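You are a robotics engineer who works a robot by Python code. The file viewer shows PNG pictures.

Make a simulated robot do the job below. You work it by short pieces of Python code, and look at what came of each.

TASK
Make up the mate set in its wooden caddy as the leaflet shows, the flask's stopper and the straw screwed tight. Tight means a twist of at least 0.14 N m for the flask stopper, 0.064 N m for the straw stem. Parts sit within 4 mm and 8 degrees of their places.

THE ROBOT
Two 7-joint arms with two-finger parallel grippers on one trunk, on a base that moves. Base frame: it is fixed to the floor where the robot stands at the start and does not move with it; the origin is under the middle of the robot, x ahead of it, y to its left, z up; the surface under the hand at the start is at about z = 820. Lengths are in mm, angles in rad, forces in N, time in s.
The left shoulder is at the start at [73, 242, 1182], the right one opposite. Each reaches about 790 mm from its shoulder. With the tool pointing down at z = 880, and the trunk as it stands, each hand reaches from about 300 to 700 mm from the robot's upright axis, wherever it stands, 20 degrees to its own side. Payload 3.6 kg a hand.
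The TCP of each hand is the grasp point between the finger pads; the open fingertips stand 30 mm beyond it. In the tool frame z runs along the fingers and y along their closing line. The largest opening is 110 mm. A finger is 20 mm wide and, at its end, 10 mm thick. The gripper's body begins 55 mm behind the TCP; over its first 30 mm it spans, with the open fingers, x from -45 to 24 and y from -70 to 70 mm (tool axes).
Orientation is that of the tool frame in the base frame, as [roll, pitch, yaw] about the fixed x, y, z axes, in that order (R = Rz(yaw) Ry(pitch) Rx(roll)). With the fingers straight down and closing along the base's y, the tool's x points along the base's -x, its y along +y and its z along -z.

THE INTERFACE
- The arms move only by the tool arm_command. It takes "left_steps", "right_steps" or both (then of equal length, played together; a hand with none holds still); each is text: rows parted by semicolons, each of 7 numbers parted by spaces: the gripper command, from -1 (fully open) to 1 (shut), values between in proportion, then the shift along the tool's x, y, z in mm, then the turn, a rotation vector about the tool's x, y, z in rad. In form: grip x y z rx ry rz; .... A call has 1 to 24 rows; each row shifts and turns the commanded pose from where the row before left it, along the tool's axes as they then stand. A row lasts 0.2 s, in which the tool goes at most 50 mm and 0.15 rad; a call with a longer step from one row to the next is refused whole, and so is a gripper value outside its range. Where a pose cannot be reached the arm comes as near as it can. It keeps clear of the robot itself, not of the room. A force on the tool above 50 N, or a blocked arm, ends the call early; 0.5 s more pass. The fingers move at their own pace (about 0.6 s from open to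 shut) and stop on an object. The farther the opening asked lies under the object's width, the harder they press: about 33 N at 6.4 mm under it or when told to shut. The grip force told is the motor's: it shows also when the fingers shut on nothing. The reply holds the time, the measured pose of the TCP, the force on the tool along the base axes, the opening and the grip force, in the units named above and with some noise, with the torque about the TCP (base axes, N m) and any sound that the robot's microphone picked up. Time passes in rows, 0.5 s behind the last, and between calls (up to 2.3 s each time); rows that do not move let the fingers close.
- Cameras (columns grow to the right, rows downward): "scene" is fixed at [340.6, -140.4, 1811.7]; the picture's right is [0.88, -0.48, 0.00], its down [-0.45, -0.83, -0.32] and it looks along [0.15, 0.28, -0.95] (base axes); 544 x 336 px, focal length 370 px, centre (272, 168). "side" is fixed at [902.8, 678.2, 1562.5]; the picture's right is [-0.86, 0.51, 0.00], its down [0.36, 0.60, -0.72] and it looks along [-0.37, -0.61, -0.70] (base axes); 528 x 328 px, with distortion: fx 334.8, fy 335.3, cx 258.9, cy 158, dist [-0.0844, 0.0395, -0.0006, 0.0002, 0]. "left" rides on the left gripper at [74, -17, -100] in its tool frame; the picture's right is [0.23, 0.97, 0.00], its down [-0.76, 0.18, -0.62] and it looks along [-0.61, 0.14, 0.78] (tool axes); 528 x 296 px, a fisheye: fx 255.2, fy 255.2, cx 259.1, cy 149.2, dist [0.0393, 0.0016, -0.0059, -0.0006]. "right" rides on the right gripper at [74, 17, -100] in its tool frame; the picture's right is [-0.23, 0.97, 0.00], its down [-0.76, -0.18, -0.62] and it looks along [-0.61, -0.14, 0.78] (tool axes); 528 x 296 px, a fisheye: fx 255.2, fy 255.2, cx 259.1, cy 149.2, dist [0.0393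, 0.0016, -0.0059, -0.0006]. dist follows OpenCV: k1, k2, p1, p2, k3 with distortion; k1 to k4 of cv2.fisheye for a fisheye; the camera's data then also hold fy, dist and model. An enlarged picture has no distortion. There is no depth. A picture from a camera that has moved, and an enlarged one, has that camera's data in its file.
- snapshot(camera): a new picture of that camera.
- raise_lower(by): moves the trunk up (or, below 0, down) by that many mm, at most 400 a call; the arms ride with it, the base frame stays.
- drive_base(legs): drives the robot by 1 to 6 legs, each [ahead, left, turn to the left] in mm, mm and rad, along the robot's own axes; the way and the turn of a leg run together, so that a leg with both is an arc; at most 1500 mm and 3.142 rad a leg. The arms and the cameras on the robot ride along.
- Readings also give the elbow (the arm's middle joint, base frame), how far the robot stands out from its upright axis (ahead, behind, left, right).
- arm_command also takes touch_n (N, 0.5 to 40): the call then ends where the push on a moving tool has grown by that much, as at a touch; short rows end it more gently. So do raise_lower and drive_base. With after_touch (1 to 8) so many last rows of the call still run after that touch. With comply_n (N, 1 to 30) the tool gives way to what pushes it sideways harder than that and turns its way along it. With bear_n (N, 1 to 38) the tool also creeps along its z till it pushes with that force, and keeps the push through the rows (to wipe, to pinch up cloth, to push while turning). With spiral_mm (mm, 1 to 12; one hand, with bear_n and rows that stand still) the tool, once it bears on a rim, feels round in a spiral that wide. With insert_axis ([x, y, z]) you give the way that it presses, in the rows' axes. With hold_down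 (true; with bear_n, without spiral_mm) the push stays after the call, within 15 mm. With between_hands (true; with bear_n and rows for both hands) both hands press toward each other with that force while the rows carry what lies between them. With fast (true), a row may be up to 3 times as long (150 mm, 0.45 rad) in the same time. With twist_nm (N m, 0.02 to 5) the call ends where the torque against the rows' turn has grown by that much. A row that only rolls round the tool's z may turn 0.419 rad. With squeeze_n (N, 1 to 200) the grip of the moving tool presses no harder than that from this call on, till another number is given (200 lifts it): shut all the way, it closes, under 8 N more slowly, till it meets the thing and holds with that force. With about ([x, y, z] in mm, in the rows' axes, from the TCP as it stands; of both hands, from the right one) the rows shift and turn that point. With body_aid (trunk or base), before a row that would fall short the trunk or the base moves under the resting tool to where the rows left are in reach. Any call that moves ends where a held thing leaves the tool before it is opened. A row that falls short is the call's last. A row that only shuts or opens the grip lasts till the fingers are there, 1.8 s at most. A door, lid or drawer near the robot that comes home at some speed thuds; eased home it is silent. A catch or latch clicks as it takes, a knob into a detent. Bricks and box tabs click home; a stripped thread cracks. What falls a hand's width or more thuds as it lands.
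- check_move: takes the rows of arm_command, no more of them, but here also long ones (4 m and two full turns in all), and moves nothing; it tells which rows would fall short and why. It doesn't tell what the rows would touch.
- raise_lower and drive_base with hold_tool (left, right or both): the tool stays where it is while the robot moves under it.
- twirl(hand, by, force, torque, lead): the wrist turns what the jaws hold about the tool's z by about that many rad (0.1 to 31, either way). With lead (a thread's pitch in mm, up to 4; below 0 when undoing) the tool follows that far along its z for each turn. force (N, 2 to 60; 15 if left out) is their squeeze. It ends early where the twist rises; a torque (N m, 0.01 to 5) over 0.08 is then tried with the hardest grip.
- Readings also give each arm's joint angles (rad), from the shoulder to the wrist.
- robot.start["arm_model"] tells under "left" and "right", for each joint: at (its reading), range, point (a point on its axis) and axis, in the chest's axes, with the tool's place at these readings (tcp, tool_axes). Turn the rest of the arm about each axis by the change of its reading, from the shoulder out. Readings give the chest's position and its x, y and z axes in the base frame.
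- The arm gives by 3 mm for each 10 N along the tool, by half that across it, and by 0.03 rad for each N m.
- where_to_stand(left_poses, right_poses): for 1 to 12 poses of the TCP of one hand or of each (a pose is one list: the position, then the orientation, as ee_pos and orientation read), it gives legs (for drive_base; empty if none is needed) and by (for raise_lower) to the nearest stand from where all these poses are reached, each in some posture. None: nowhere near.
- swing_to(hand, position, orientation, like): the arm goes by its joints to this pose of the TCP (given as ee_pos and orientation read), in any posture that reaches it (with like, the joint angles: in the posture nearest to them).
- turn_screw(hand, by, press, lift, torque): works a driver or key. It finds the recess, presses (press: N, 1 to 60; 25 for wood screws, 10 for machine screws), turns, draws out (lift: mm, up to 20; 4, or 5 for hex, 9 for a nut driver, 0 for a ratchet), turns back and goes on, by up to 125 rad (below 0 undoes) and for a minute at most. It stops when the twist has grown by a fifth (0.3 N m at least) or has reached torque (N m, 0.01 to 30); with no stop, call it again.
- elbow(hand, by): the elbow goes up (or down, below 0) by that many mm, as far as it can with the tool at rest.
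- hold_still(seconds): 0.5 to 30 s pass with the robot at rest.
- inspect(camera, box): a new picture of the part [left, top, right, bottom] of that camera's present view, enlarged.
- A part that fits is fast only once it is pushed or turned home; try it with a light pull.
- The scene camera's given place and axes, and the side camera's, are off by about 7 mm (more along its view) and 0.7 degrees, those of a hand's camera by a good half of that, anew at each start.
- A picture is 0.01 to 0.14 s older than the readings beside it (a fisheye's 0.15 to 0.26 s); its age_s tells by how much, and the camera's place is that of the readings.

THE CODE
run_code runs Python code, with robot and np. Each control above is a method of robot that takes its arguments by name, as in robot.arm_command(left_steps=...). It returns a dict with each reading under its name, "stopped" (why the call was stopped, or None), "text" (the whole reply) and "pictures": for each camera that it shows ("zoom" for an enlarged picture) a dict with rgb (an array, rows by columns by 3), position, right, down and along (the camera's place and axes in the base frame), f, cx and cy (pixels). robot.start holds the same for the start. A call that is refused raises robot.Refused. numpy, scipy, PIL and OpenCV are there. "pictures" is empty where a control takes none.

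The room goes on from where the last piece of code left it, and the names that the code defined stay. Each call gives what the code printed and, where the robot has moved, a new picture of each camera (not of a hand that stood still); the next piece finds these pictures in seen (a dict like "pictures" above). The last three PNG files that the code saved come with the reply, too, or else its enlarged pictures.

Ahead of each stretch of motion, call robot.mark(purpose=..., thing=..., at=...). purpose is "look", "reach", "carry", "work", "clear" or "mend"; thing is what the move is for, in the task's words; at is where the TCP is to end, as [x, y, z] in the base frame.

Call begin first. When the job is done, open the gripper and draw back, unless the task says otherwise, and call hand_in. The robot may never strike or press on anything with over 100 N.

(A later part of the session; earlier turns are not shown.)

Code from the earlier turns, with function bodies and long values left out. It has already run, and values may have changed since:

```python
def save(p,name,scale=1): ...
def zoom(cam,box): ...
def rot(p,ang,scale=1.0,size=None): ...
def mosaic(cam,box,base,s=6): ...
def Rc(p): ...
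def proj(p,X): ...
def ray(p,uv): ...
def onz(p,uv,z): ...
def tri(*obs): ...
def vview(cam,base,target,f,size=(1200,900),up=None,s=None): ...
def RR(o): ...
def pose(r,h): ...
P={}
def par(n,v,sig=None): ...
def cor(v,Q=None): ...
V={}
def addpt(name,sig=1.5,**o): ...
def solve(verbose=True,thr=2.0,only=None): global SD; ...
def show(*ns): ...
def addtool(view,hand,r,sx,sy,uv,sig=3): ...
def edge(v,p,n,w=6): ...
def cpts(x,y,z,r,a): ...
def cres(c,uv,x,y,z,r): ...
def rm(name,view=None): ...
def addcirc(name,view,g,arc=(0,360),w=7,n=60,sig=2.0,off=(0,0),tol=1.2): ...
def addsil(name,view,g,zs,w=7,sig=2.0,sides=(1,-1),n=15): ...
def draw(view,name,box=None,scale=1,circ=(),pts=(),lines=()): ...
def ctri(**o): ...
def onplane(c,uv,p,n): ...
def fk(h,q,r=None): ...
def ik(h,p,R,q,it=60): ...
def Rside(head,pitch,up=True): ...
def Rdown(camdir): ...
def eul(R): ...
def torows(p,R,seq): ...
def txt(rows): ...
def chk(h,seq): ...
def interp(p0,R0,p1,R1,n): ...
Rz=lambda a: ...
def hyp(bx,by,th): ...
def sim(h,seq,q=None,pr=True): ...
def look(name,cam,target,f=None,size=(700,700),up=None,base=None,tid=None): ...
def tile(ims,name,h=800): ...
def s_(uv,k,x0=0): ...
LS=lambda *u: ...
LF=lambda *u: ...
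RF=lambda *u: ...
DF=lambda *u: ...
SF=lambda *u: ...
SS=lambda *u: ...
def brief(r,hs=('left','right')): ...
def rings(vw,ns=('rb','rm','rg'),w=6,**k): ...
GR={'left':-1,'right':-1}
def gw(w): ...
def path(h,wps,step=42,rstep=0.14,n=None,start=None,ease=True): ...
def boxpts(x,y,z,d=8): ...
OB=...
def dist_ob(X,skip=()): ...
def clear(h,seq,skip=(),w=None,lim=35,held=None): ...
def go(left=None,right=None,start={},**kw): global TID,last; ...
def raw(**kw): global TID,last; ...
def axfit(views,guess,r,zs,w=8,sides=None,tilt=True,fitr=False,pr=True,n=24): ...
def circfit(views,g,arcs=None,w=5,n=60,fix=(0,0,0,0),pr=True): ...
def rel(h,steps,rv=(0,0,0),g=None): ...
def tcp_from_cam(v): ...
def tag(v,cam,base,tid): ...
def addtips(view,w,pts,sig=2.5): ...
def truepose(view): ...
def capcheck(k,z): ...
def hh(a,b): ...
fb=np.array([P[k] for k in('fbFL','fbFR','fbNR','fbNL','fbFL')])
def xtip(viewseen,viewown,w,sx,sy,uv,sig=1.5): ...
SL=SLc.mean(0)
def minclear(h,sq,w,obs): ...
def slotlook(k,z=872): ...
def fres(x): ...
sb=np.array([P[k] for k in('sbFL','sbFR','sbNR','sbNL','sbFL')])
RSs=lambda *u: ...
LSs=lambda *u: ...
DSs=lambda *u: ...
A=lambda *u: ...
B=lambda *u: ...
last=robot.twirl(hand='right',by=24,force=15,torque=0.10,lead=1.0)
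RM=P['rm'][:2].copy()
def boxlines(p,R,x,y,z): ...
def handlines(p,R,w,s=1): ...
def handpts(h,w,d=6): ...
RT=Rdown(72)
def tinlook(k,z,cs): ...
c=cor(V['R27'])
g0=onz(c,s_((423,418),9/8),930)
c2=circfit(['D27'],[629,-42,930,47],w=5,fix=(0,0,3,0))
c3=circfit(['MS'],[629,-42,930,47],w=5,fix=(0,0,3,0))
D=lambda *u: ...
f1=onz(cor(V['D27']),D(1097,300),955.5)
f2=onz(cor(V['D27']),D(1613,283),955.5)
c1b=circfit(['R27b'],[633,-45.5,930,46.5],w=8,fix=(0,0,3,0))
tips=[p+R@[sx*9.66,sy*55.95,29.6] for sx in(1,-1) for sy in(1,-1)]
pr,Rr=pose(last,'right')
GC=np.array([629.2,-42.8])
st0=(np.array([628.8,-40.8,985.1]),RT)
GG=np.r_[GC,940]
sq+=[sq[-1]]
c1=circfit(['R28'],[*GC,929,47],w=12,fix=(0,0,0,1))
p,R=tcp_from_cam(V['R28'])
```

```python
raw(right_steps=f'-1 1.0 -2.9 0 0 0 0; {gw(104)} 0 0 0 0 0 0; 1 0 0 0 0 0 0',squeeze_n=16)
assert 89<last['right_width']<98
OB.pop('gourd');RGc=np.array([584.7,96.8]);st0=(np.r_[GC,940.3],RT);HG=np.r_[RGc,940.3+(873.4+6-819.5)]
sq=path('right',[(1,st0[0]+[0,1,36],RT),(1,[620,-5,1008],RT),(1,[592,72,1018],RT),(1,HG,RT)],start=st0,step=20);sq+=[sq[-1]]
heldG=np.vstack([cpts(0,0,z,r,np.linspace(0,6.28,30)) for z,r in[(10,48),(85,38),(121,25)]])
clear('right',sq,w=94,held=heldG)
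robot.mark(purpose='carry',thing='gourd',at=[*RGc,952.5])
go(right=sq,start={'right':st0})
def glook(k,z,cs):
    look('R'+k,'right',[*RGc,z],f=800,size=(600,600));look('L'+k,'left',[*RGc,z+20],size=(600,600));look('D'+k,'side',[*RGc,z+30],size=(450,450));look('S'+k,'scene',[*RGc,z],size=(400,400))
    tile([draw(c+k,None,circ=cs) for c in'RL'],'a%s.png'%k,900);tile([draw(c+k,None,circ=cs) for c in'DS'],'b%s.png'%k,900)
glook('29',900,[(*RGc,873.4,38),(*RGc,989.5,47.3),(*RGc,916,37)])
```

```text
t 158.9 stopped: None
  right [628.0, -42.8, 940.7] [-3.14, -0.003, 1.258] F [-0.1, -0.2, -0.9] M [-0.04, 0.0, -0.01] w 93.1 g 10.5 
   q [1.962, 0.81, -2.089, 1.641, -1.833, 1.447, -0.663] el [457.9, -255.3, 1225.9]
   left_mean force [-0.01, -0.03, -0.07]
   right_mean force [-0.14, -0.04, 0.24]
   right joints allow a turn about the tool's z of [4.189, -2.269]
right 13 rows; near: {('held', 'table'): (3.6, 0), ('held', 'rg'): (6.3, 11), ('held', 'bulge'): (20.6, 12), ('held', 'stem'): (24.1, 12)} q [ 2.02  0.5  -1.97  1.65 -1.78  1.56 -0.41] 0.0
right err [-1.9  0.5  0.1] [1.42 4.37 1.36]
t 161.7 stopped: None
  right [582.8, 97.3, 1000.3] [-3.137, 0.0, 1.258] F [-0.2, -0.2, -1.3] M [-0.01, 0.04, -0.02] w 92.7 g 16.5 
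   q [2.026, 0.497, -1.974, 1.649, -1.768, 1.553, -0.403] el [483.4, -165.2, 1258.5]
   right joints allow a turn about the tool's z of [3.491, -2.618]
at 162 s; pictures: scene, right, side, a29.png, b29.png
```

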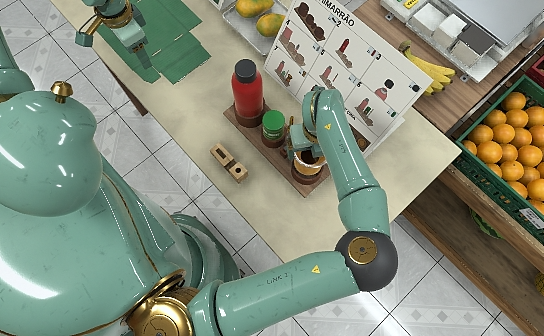

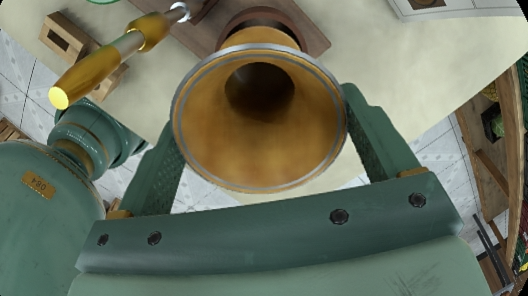

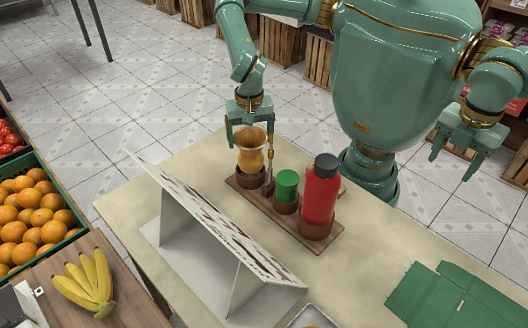

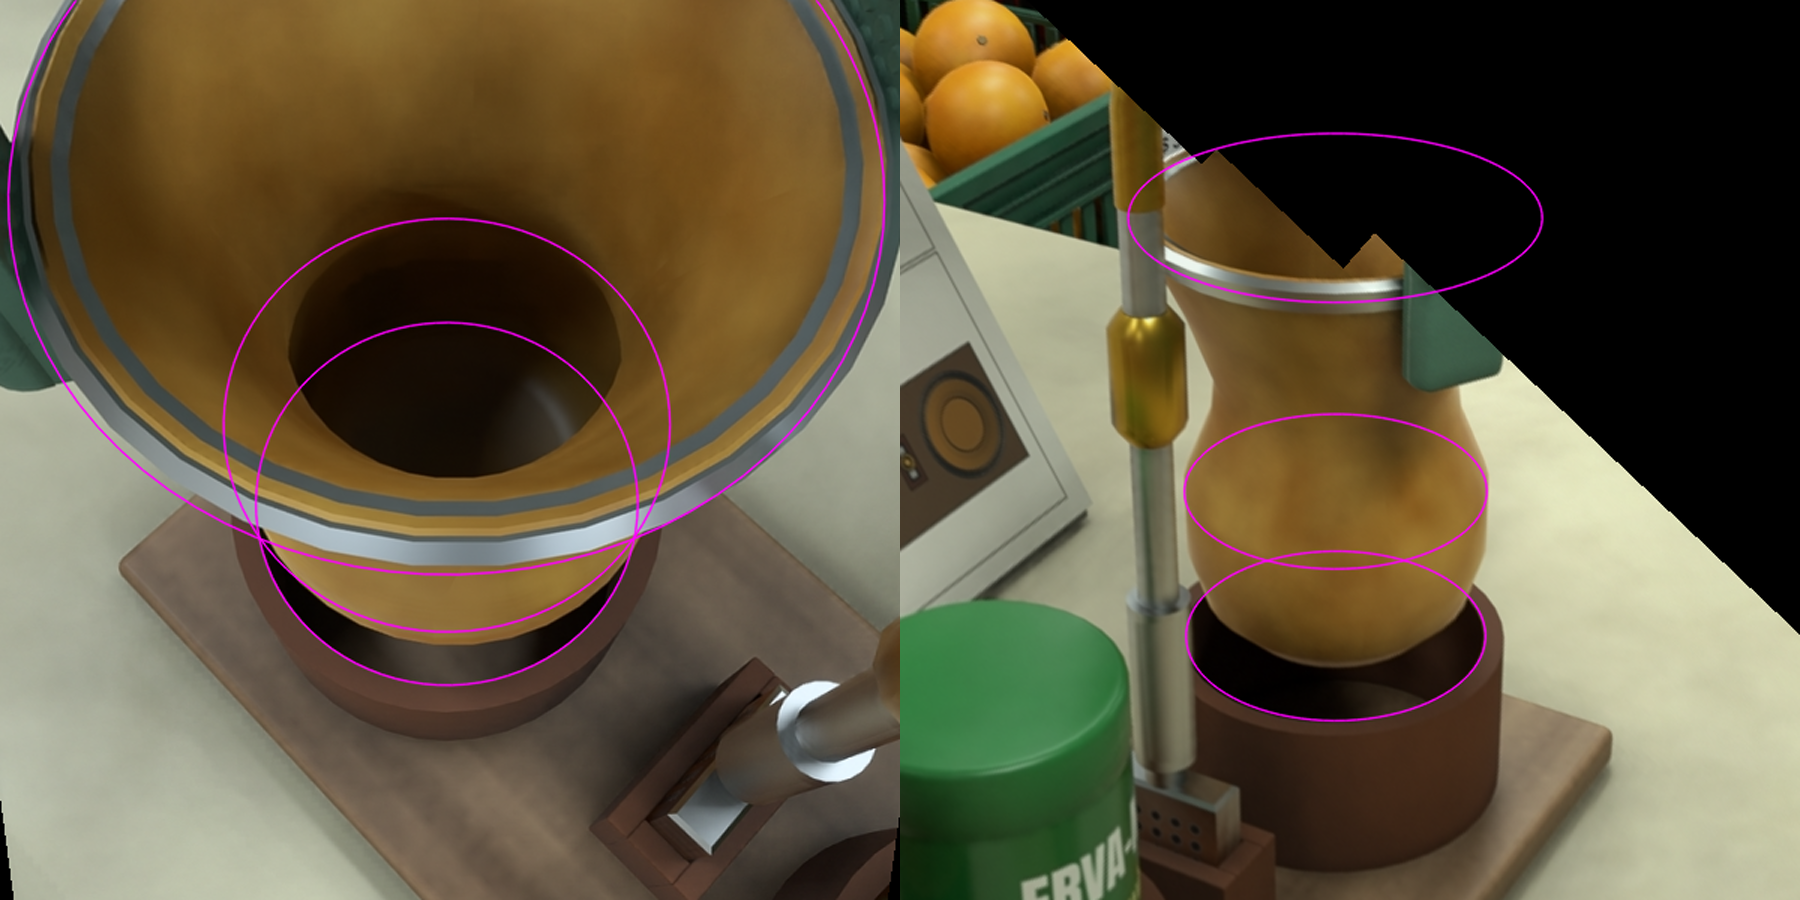

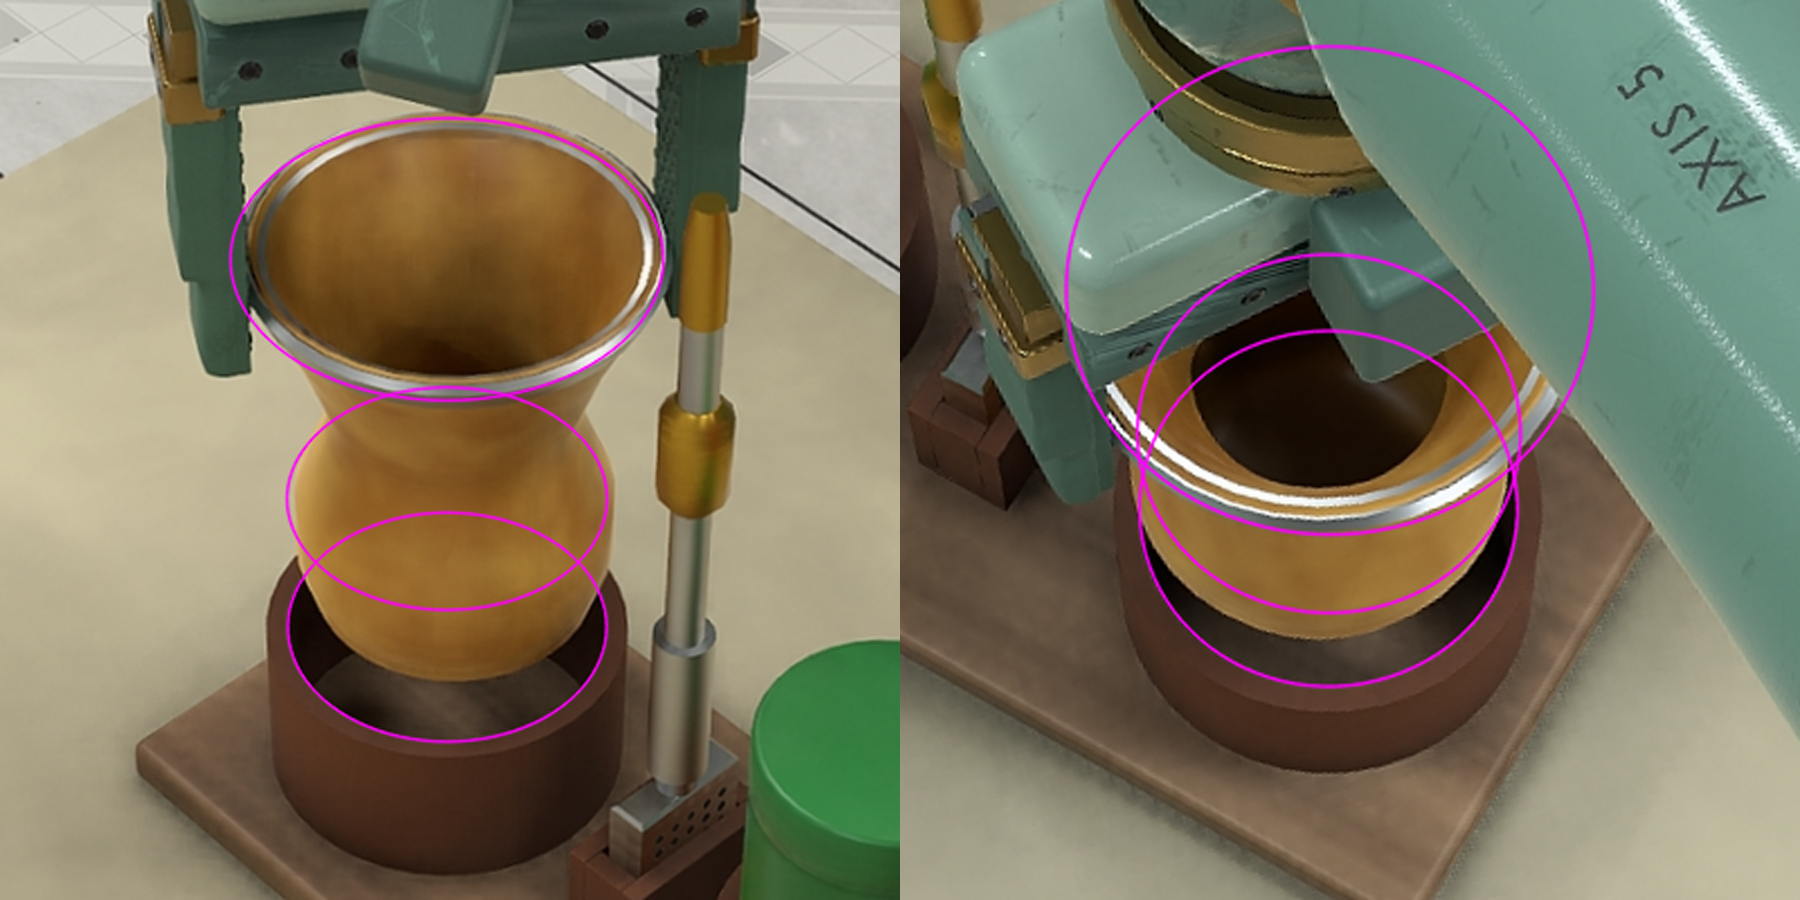

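```python
Am=np.array([V[k]['right'][:2] for k in('L29','D29','S29')]);bm=np.array([.4,1.4,-1.35])
o=np.linalg.lstsq(Am,bm,rcond=None)[0];print(o,Am@o-bm);o*=.85
sq=rel('right',[(-o[0],-o[1],-z) for z in(4,9,14,19,24,29,34,39,43,46,48,50,52)])
go(right=sq,touch_n=3.5)
glook('30',890,[(*RGc,873.4,38),(*RGc,942,47.3)])
```

```text
[-1.22  0.7 ] [-0.  0.  0.]
right err [-0.83  1.59  3.5 ] [ 1.29 -2.52  2.  ]
t 164.9 stopped: stopped in row 13 (right hand): the force on the tool changed by as much as was asked; the commanded pose now lies on the row's line, as far along as the tool got
  right [583.0, 98.3, 951.8] [-3.139, -0.002, 1.26] F [0.4, 0.2, -0.9] M [0.0, 0.0, 0.01] w 92.7 g 16.4 
   q [1.93, 0.489, -1.997, 1.637, -1.819, 1.468, -0.354] el [491.5, -160.4, 1232.1]
   right joints allow a turn about the tool's z of [3.84, -2.618]
   stopped in row 13 (right hand) the force on the tool changed by as much as was asked; the commanded pose now lies on the row's line, as far along as the tool got
at 165 s; pictures: scene, right, side, a30.png, b30.png
```

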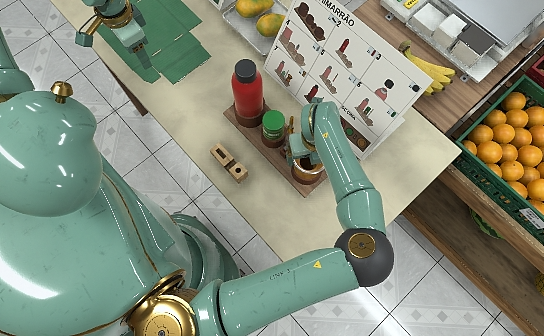

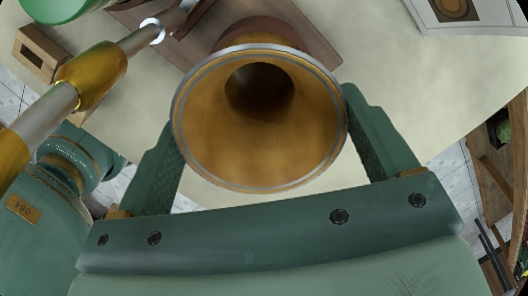

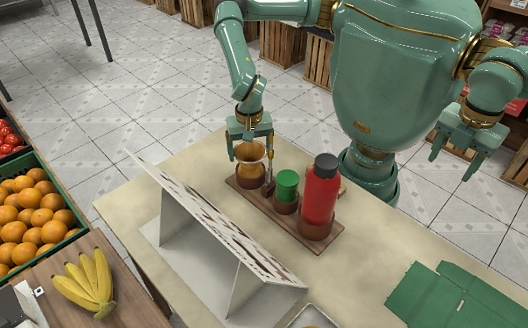

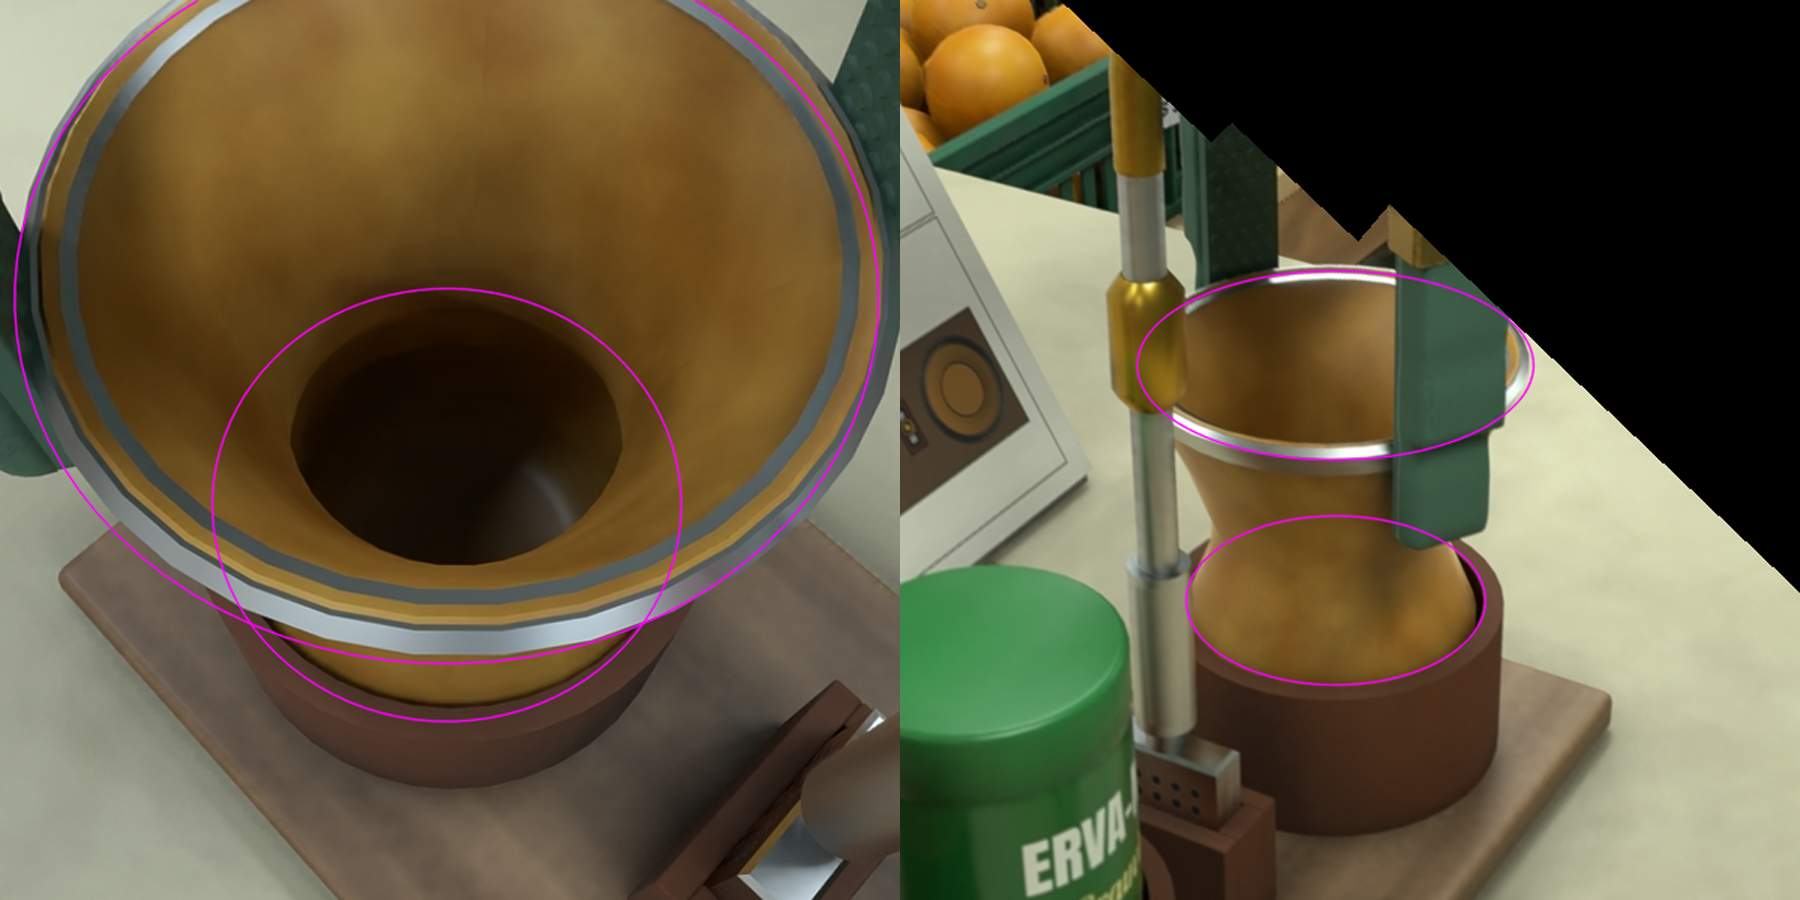

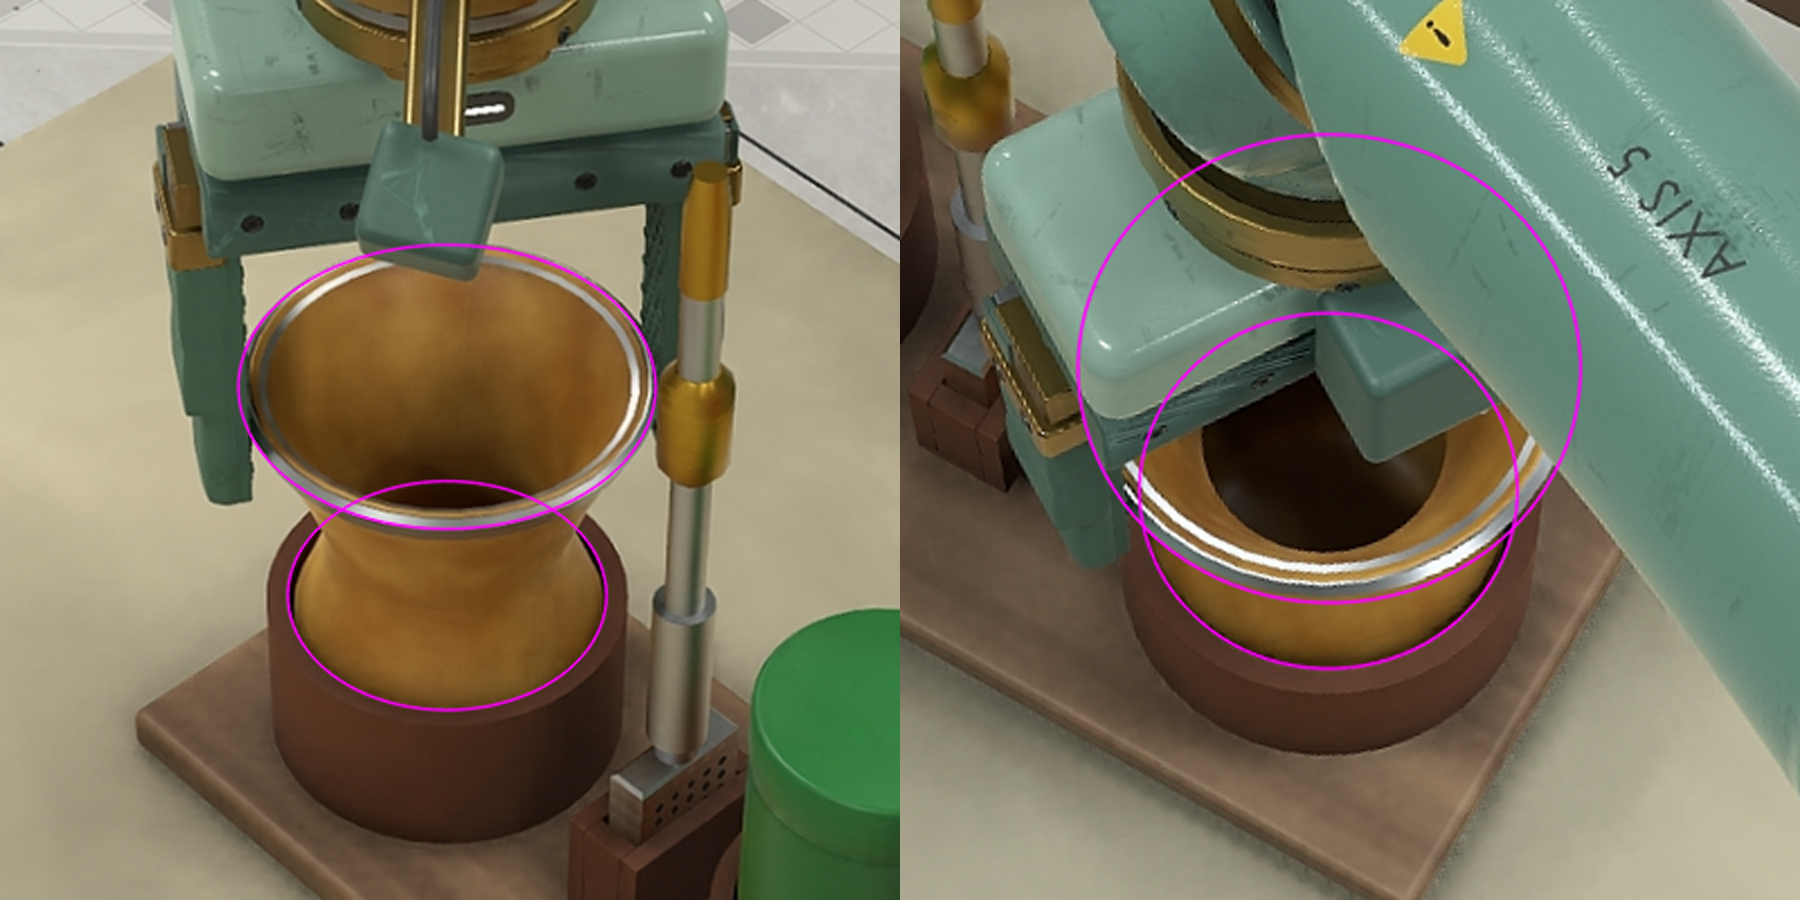

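```python
OB['gourd']=(*RGc,943,47.5);st0=(np.array([583.8,97.5,952.]),RT);GR['right']=-1
sq=[(-1,*st0)]+path('right',[(-1,st0[0]+[0,0,50],RT),(-1,[570,40,1060],RT),(-1,[510,-130,1080],RT)],start=st0,step=32)
clear('right',sq)
robot.mark(purpose='clear',thing='gourd',at=[510,-130,1080])
go(right=sq,start={'right':st0})
look('S31','scene',[540,215,930],size=(1100,1000));look('D31','side',[545,215,940],size=(1100,900))
vs=['S31','D31']
print('gourd rim');circfit(vs,[*RGc,942,47.3],w=6)
print('tin top');circfit(vs,[*RM,942.5,29.2],w=5,arcs={k:(100,260) for k in vs},fix=(0,0,0,1))
print('stopper foot');circfit(vs,[*P['rb'][:2],1042.7,25.7],w=6,arcs={k:(-60,60) for k in vs},fix=(0,0,0,1))
for n in('rb','rm','rg'): print(n,P[n][:3]);circfit(vs,P[n][:4],w=4,arcs={k:(-70,70) for k in vs},fix=(0,0,0,1))
axfit(vs,[566.5,171,890],4.5,(930,960),w=5)
draw('S31','e1.png',lines=[fb,sb,np.array([P['lfBL'],P['lfBR']])]);save(V['D31'],'e2.png')
```

```text
right 12 rows; near: {('finger', 'gourd'): (5.8, 0), ('body', 'bulge'): (33.8, 0)} q [ 2.52  1.26 -2.18  2.15 -1.92  1.93 -0.81] 0.0
right err [-0.3  1.2  1.4] [2.39 0.9  2.36]
t 168.0 stopped: None
  right [509.7, -128.8, 1081.4] [-3.14, -0.002, 1.259] F [0.5, 0.1, -0.5] M [0.02, 0.01, 0.0] w 109.5 g 0.0 
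   q [2.491, 1.264, -2.138, 2.15, -1.929, 1.951, -0.82] el [348.0, -371.8, 1253.5]
   right joints allow a turn about the tool's z of [3.84, -2.094]
gourd rim
circle [584.74  97.31 942.    47.  ] {'S31': 38, 'D31': 39}
tin top
circle [551.81 230.35 942.17  29.31] {'S31': 60, 'D31': 60}
stopper foot
circle [ 527.18  327.11 1041.29   25.9 ] {'S31': 52, 'D31': 47}
rb [528.89 327.01 891.35]
circle [527.23 326.9  891.18  45.08] {'S31': 55, 'D31': 60}
rm [552.54 229.85 876.45]
circle [551.42 229.78 876.49  35.18] {'S31': 52, 'D31': 60}
rg [585.08  96.65 873.42]
circle [584.62  96.86 873.32  43.13] {'S31': 54, 'D31': 54}
axis [585.06 195.34] tilt mrad [-214.08 -229.72] r 5.27 {('S31', 1): (12, 0.05), ('S31', -1): (9, 0.0), ('D31', 1): (9, -0.13), ('D31', -1): (18, -0.03)}
at 168 s; pictures: scene, right, side, e1.png, e2.png
```

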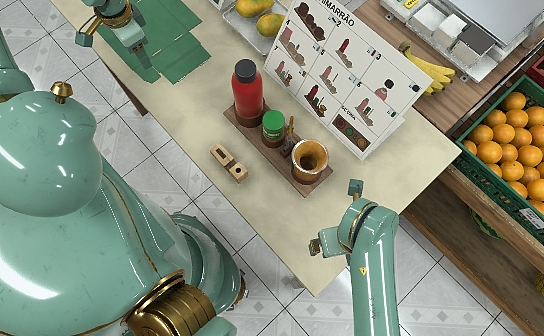

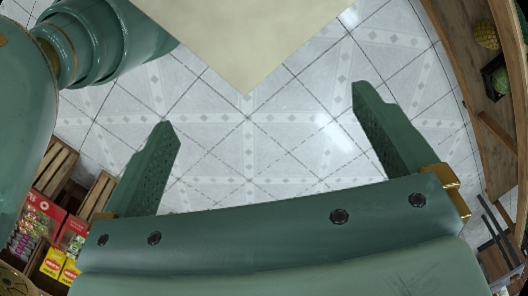

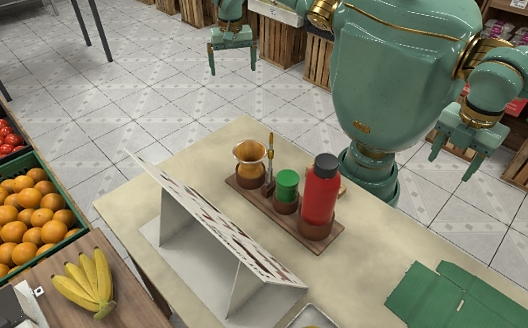

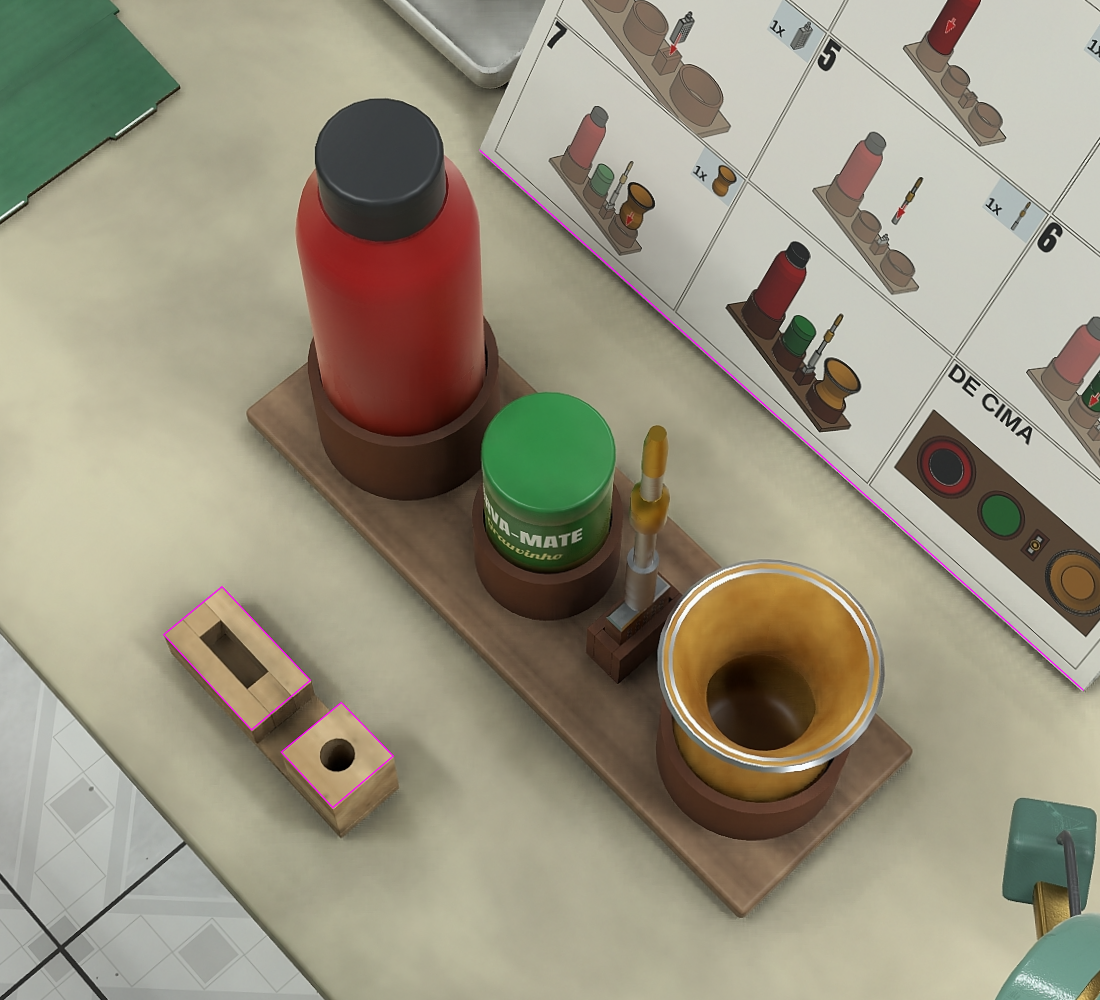

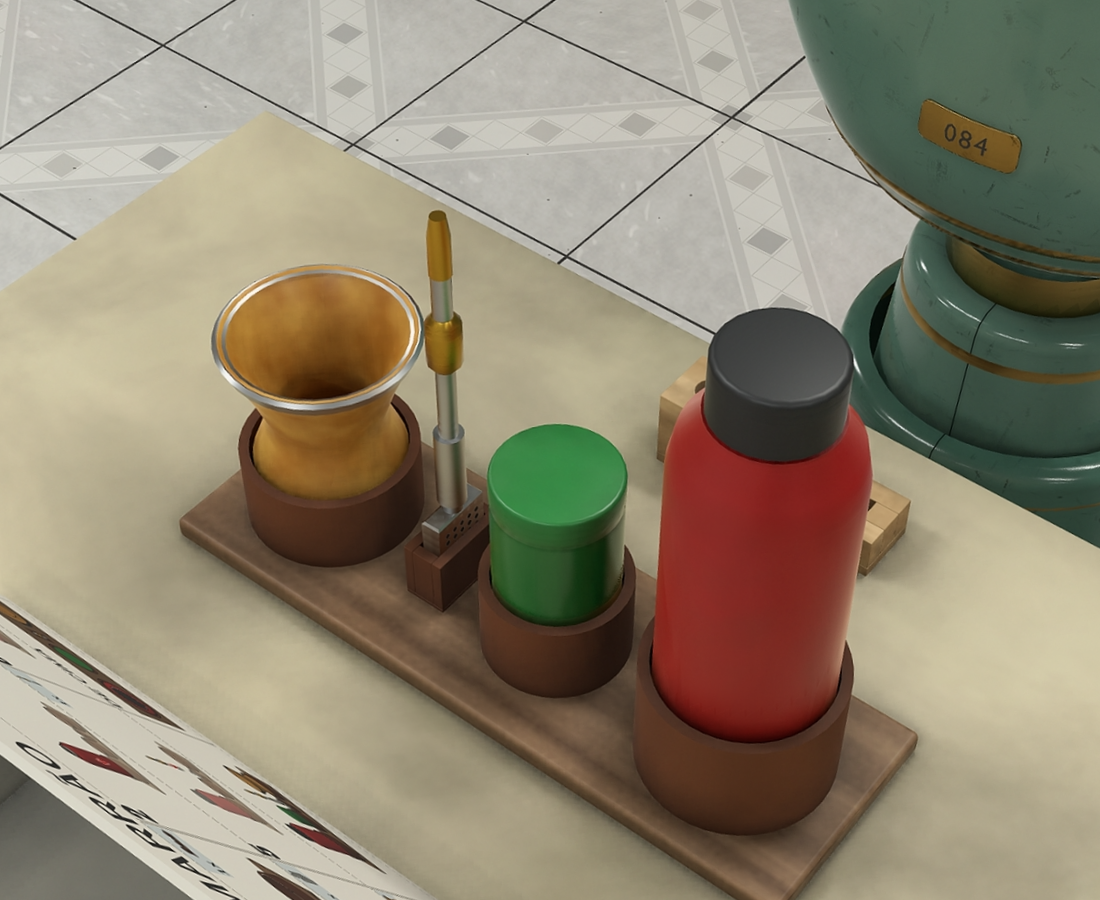

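```python
print('tip',ctri(S31=(657,432),D31=(437,215)),'sleeve top',ctri(S31=(642,562),D31=(448,434)),'slot',SL)
```

```text
tip (array([ 565.9,  171.1, 1051.3]), [0.1, 0.1]) sleeve top (array([565.5, 170.3, 926. ]), [0.4, 0.4]) slot [566.75 170.89 863.67]
at 168 s; pictures: none, as the robot has not moved
```

Request:
hand_in()

```text
Handed in.
```

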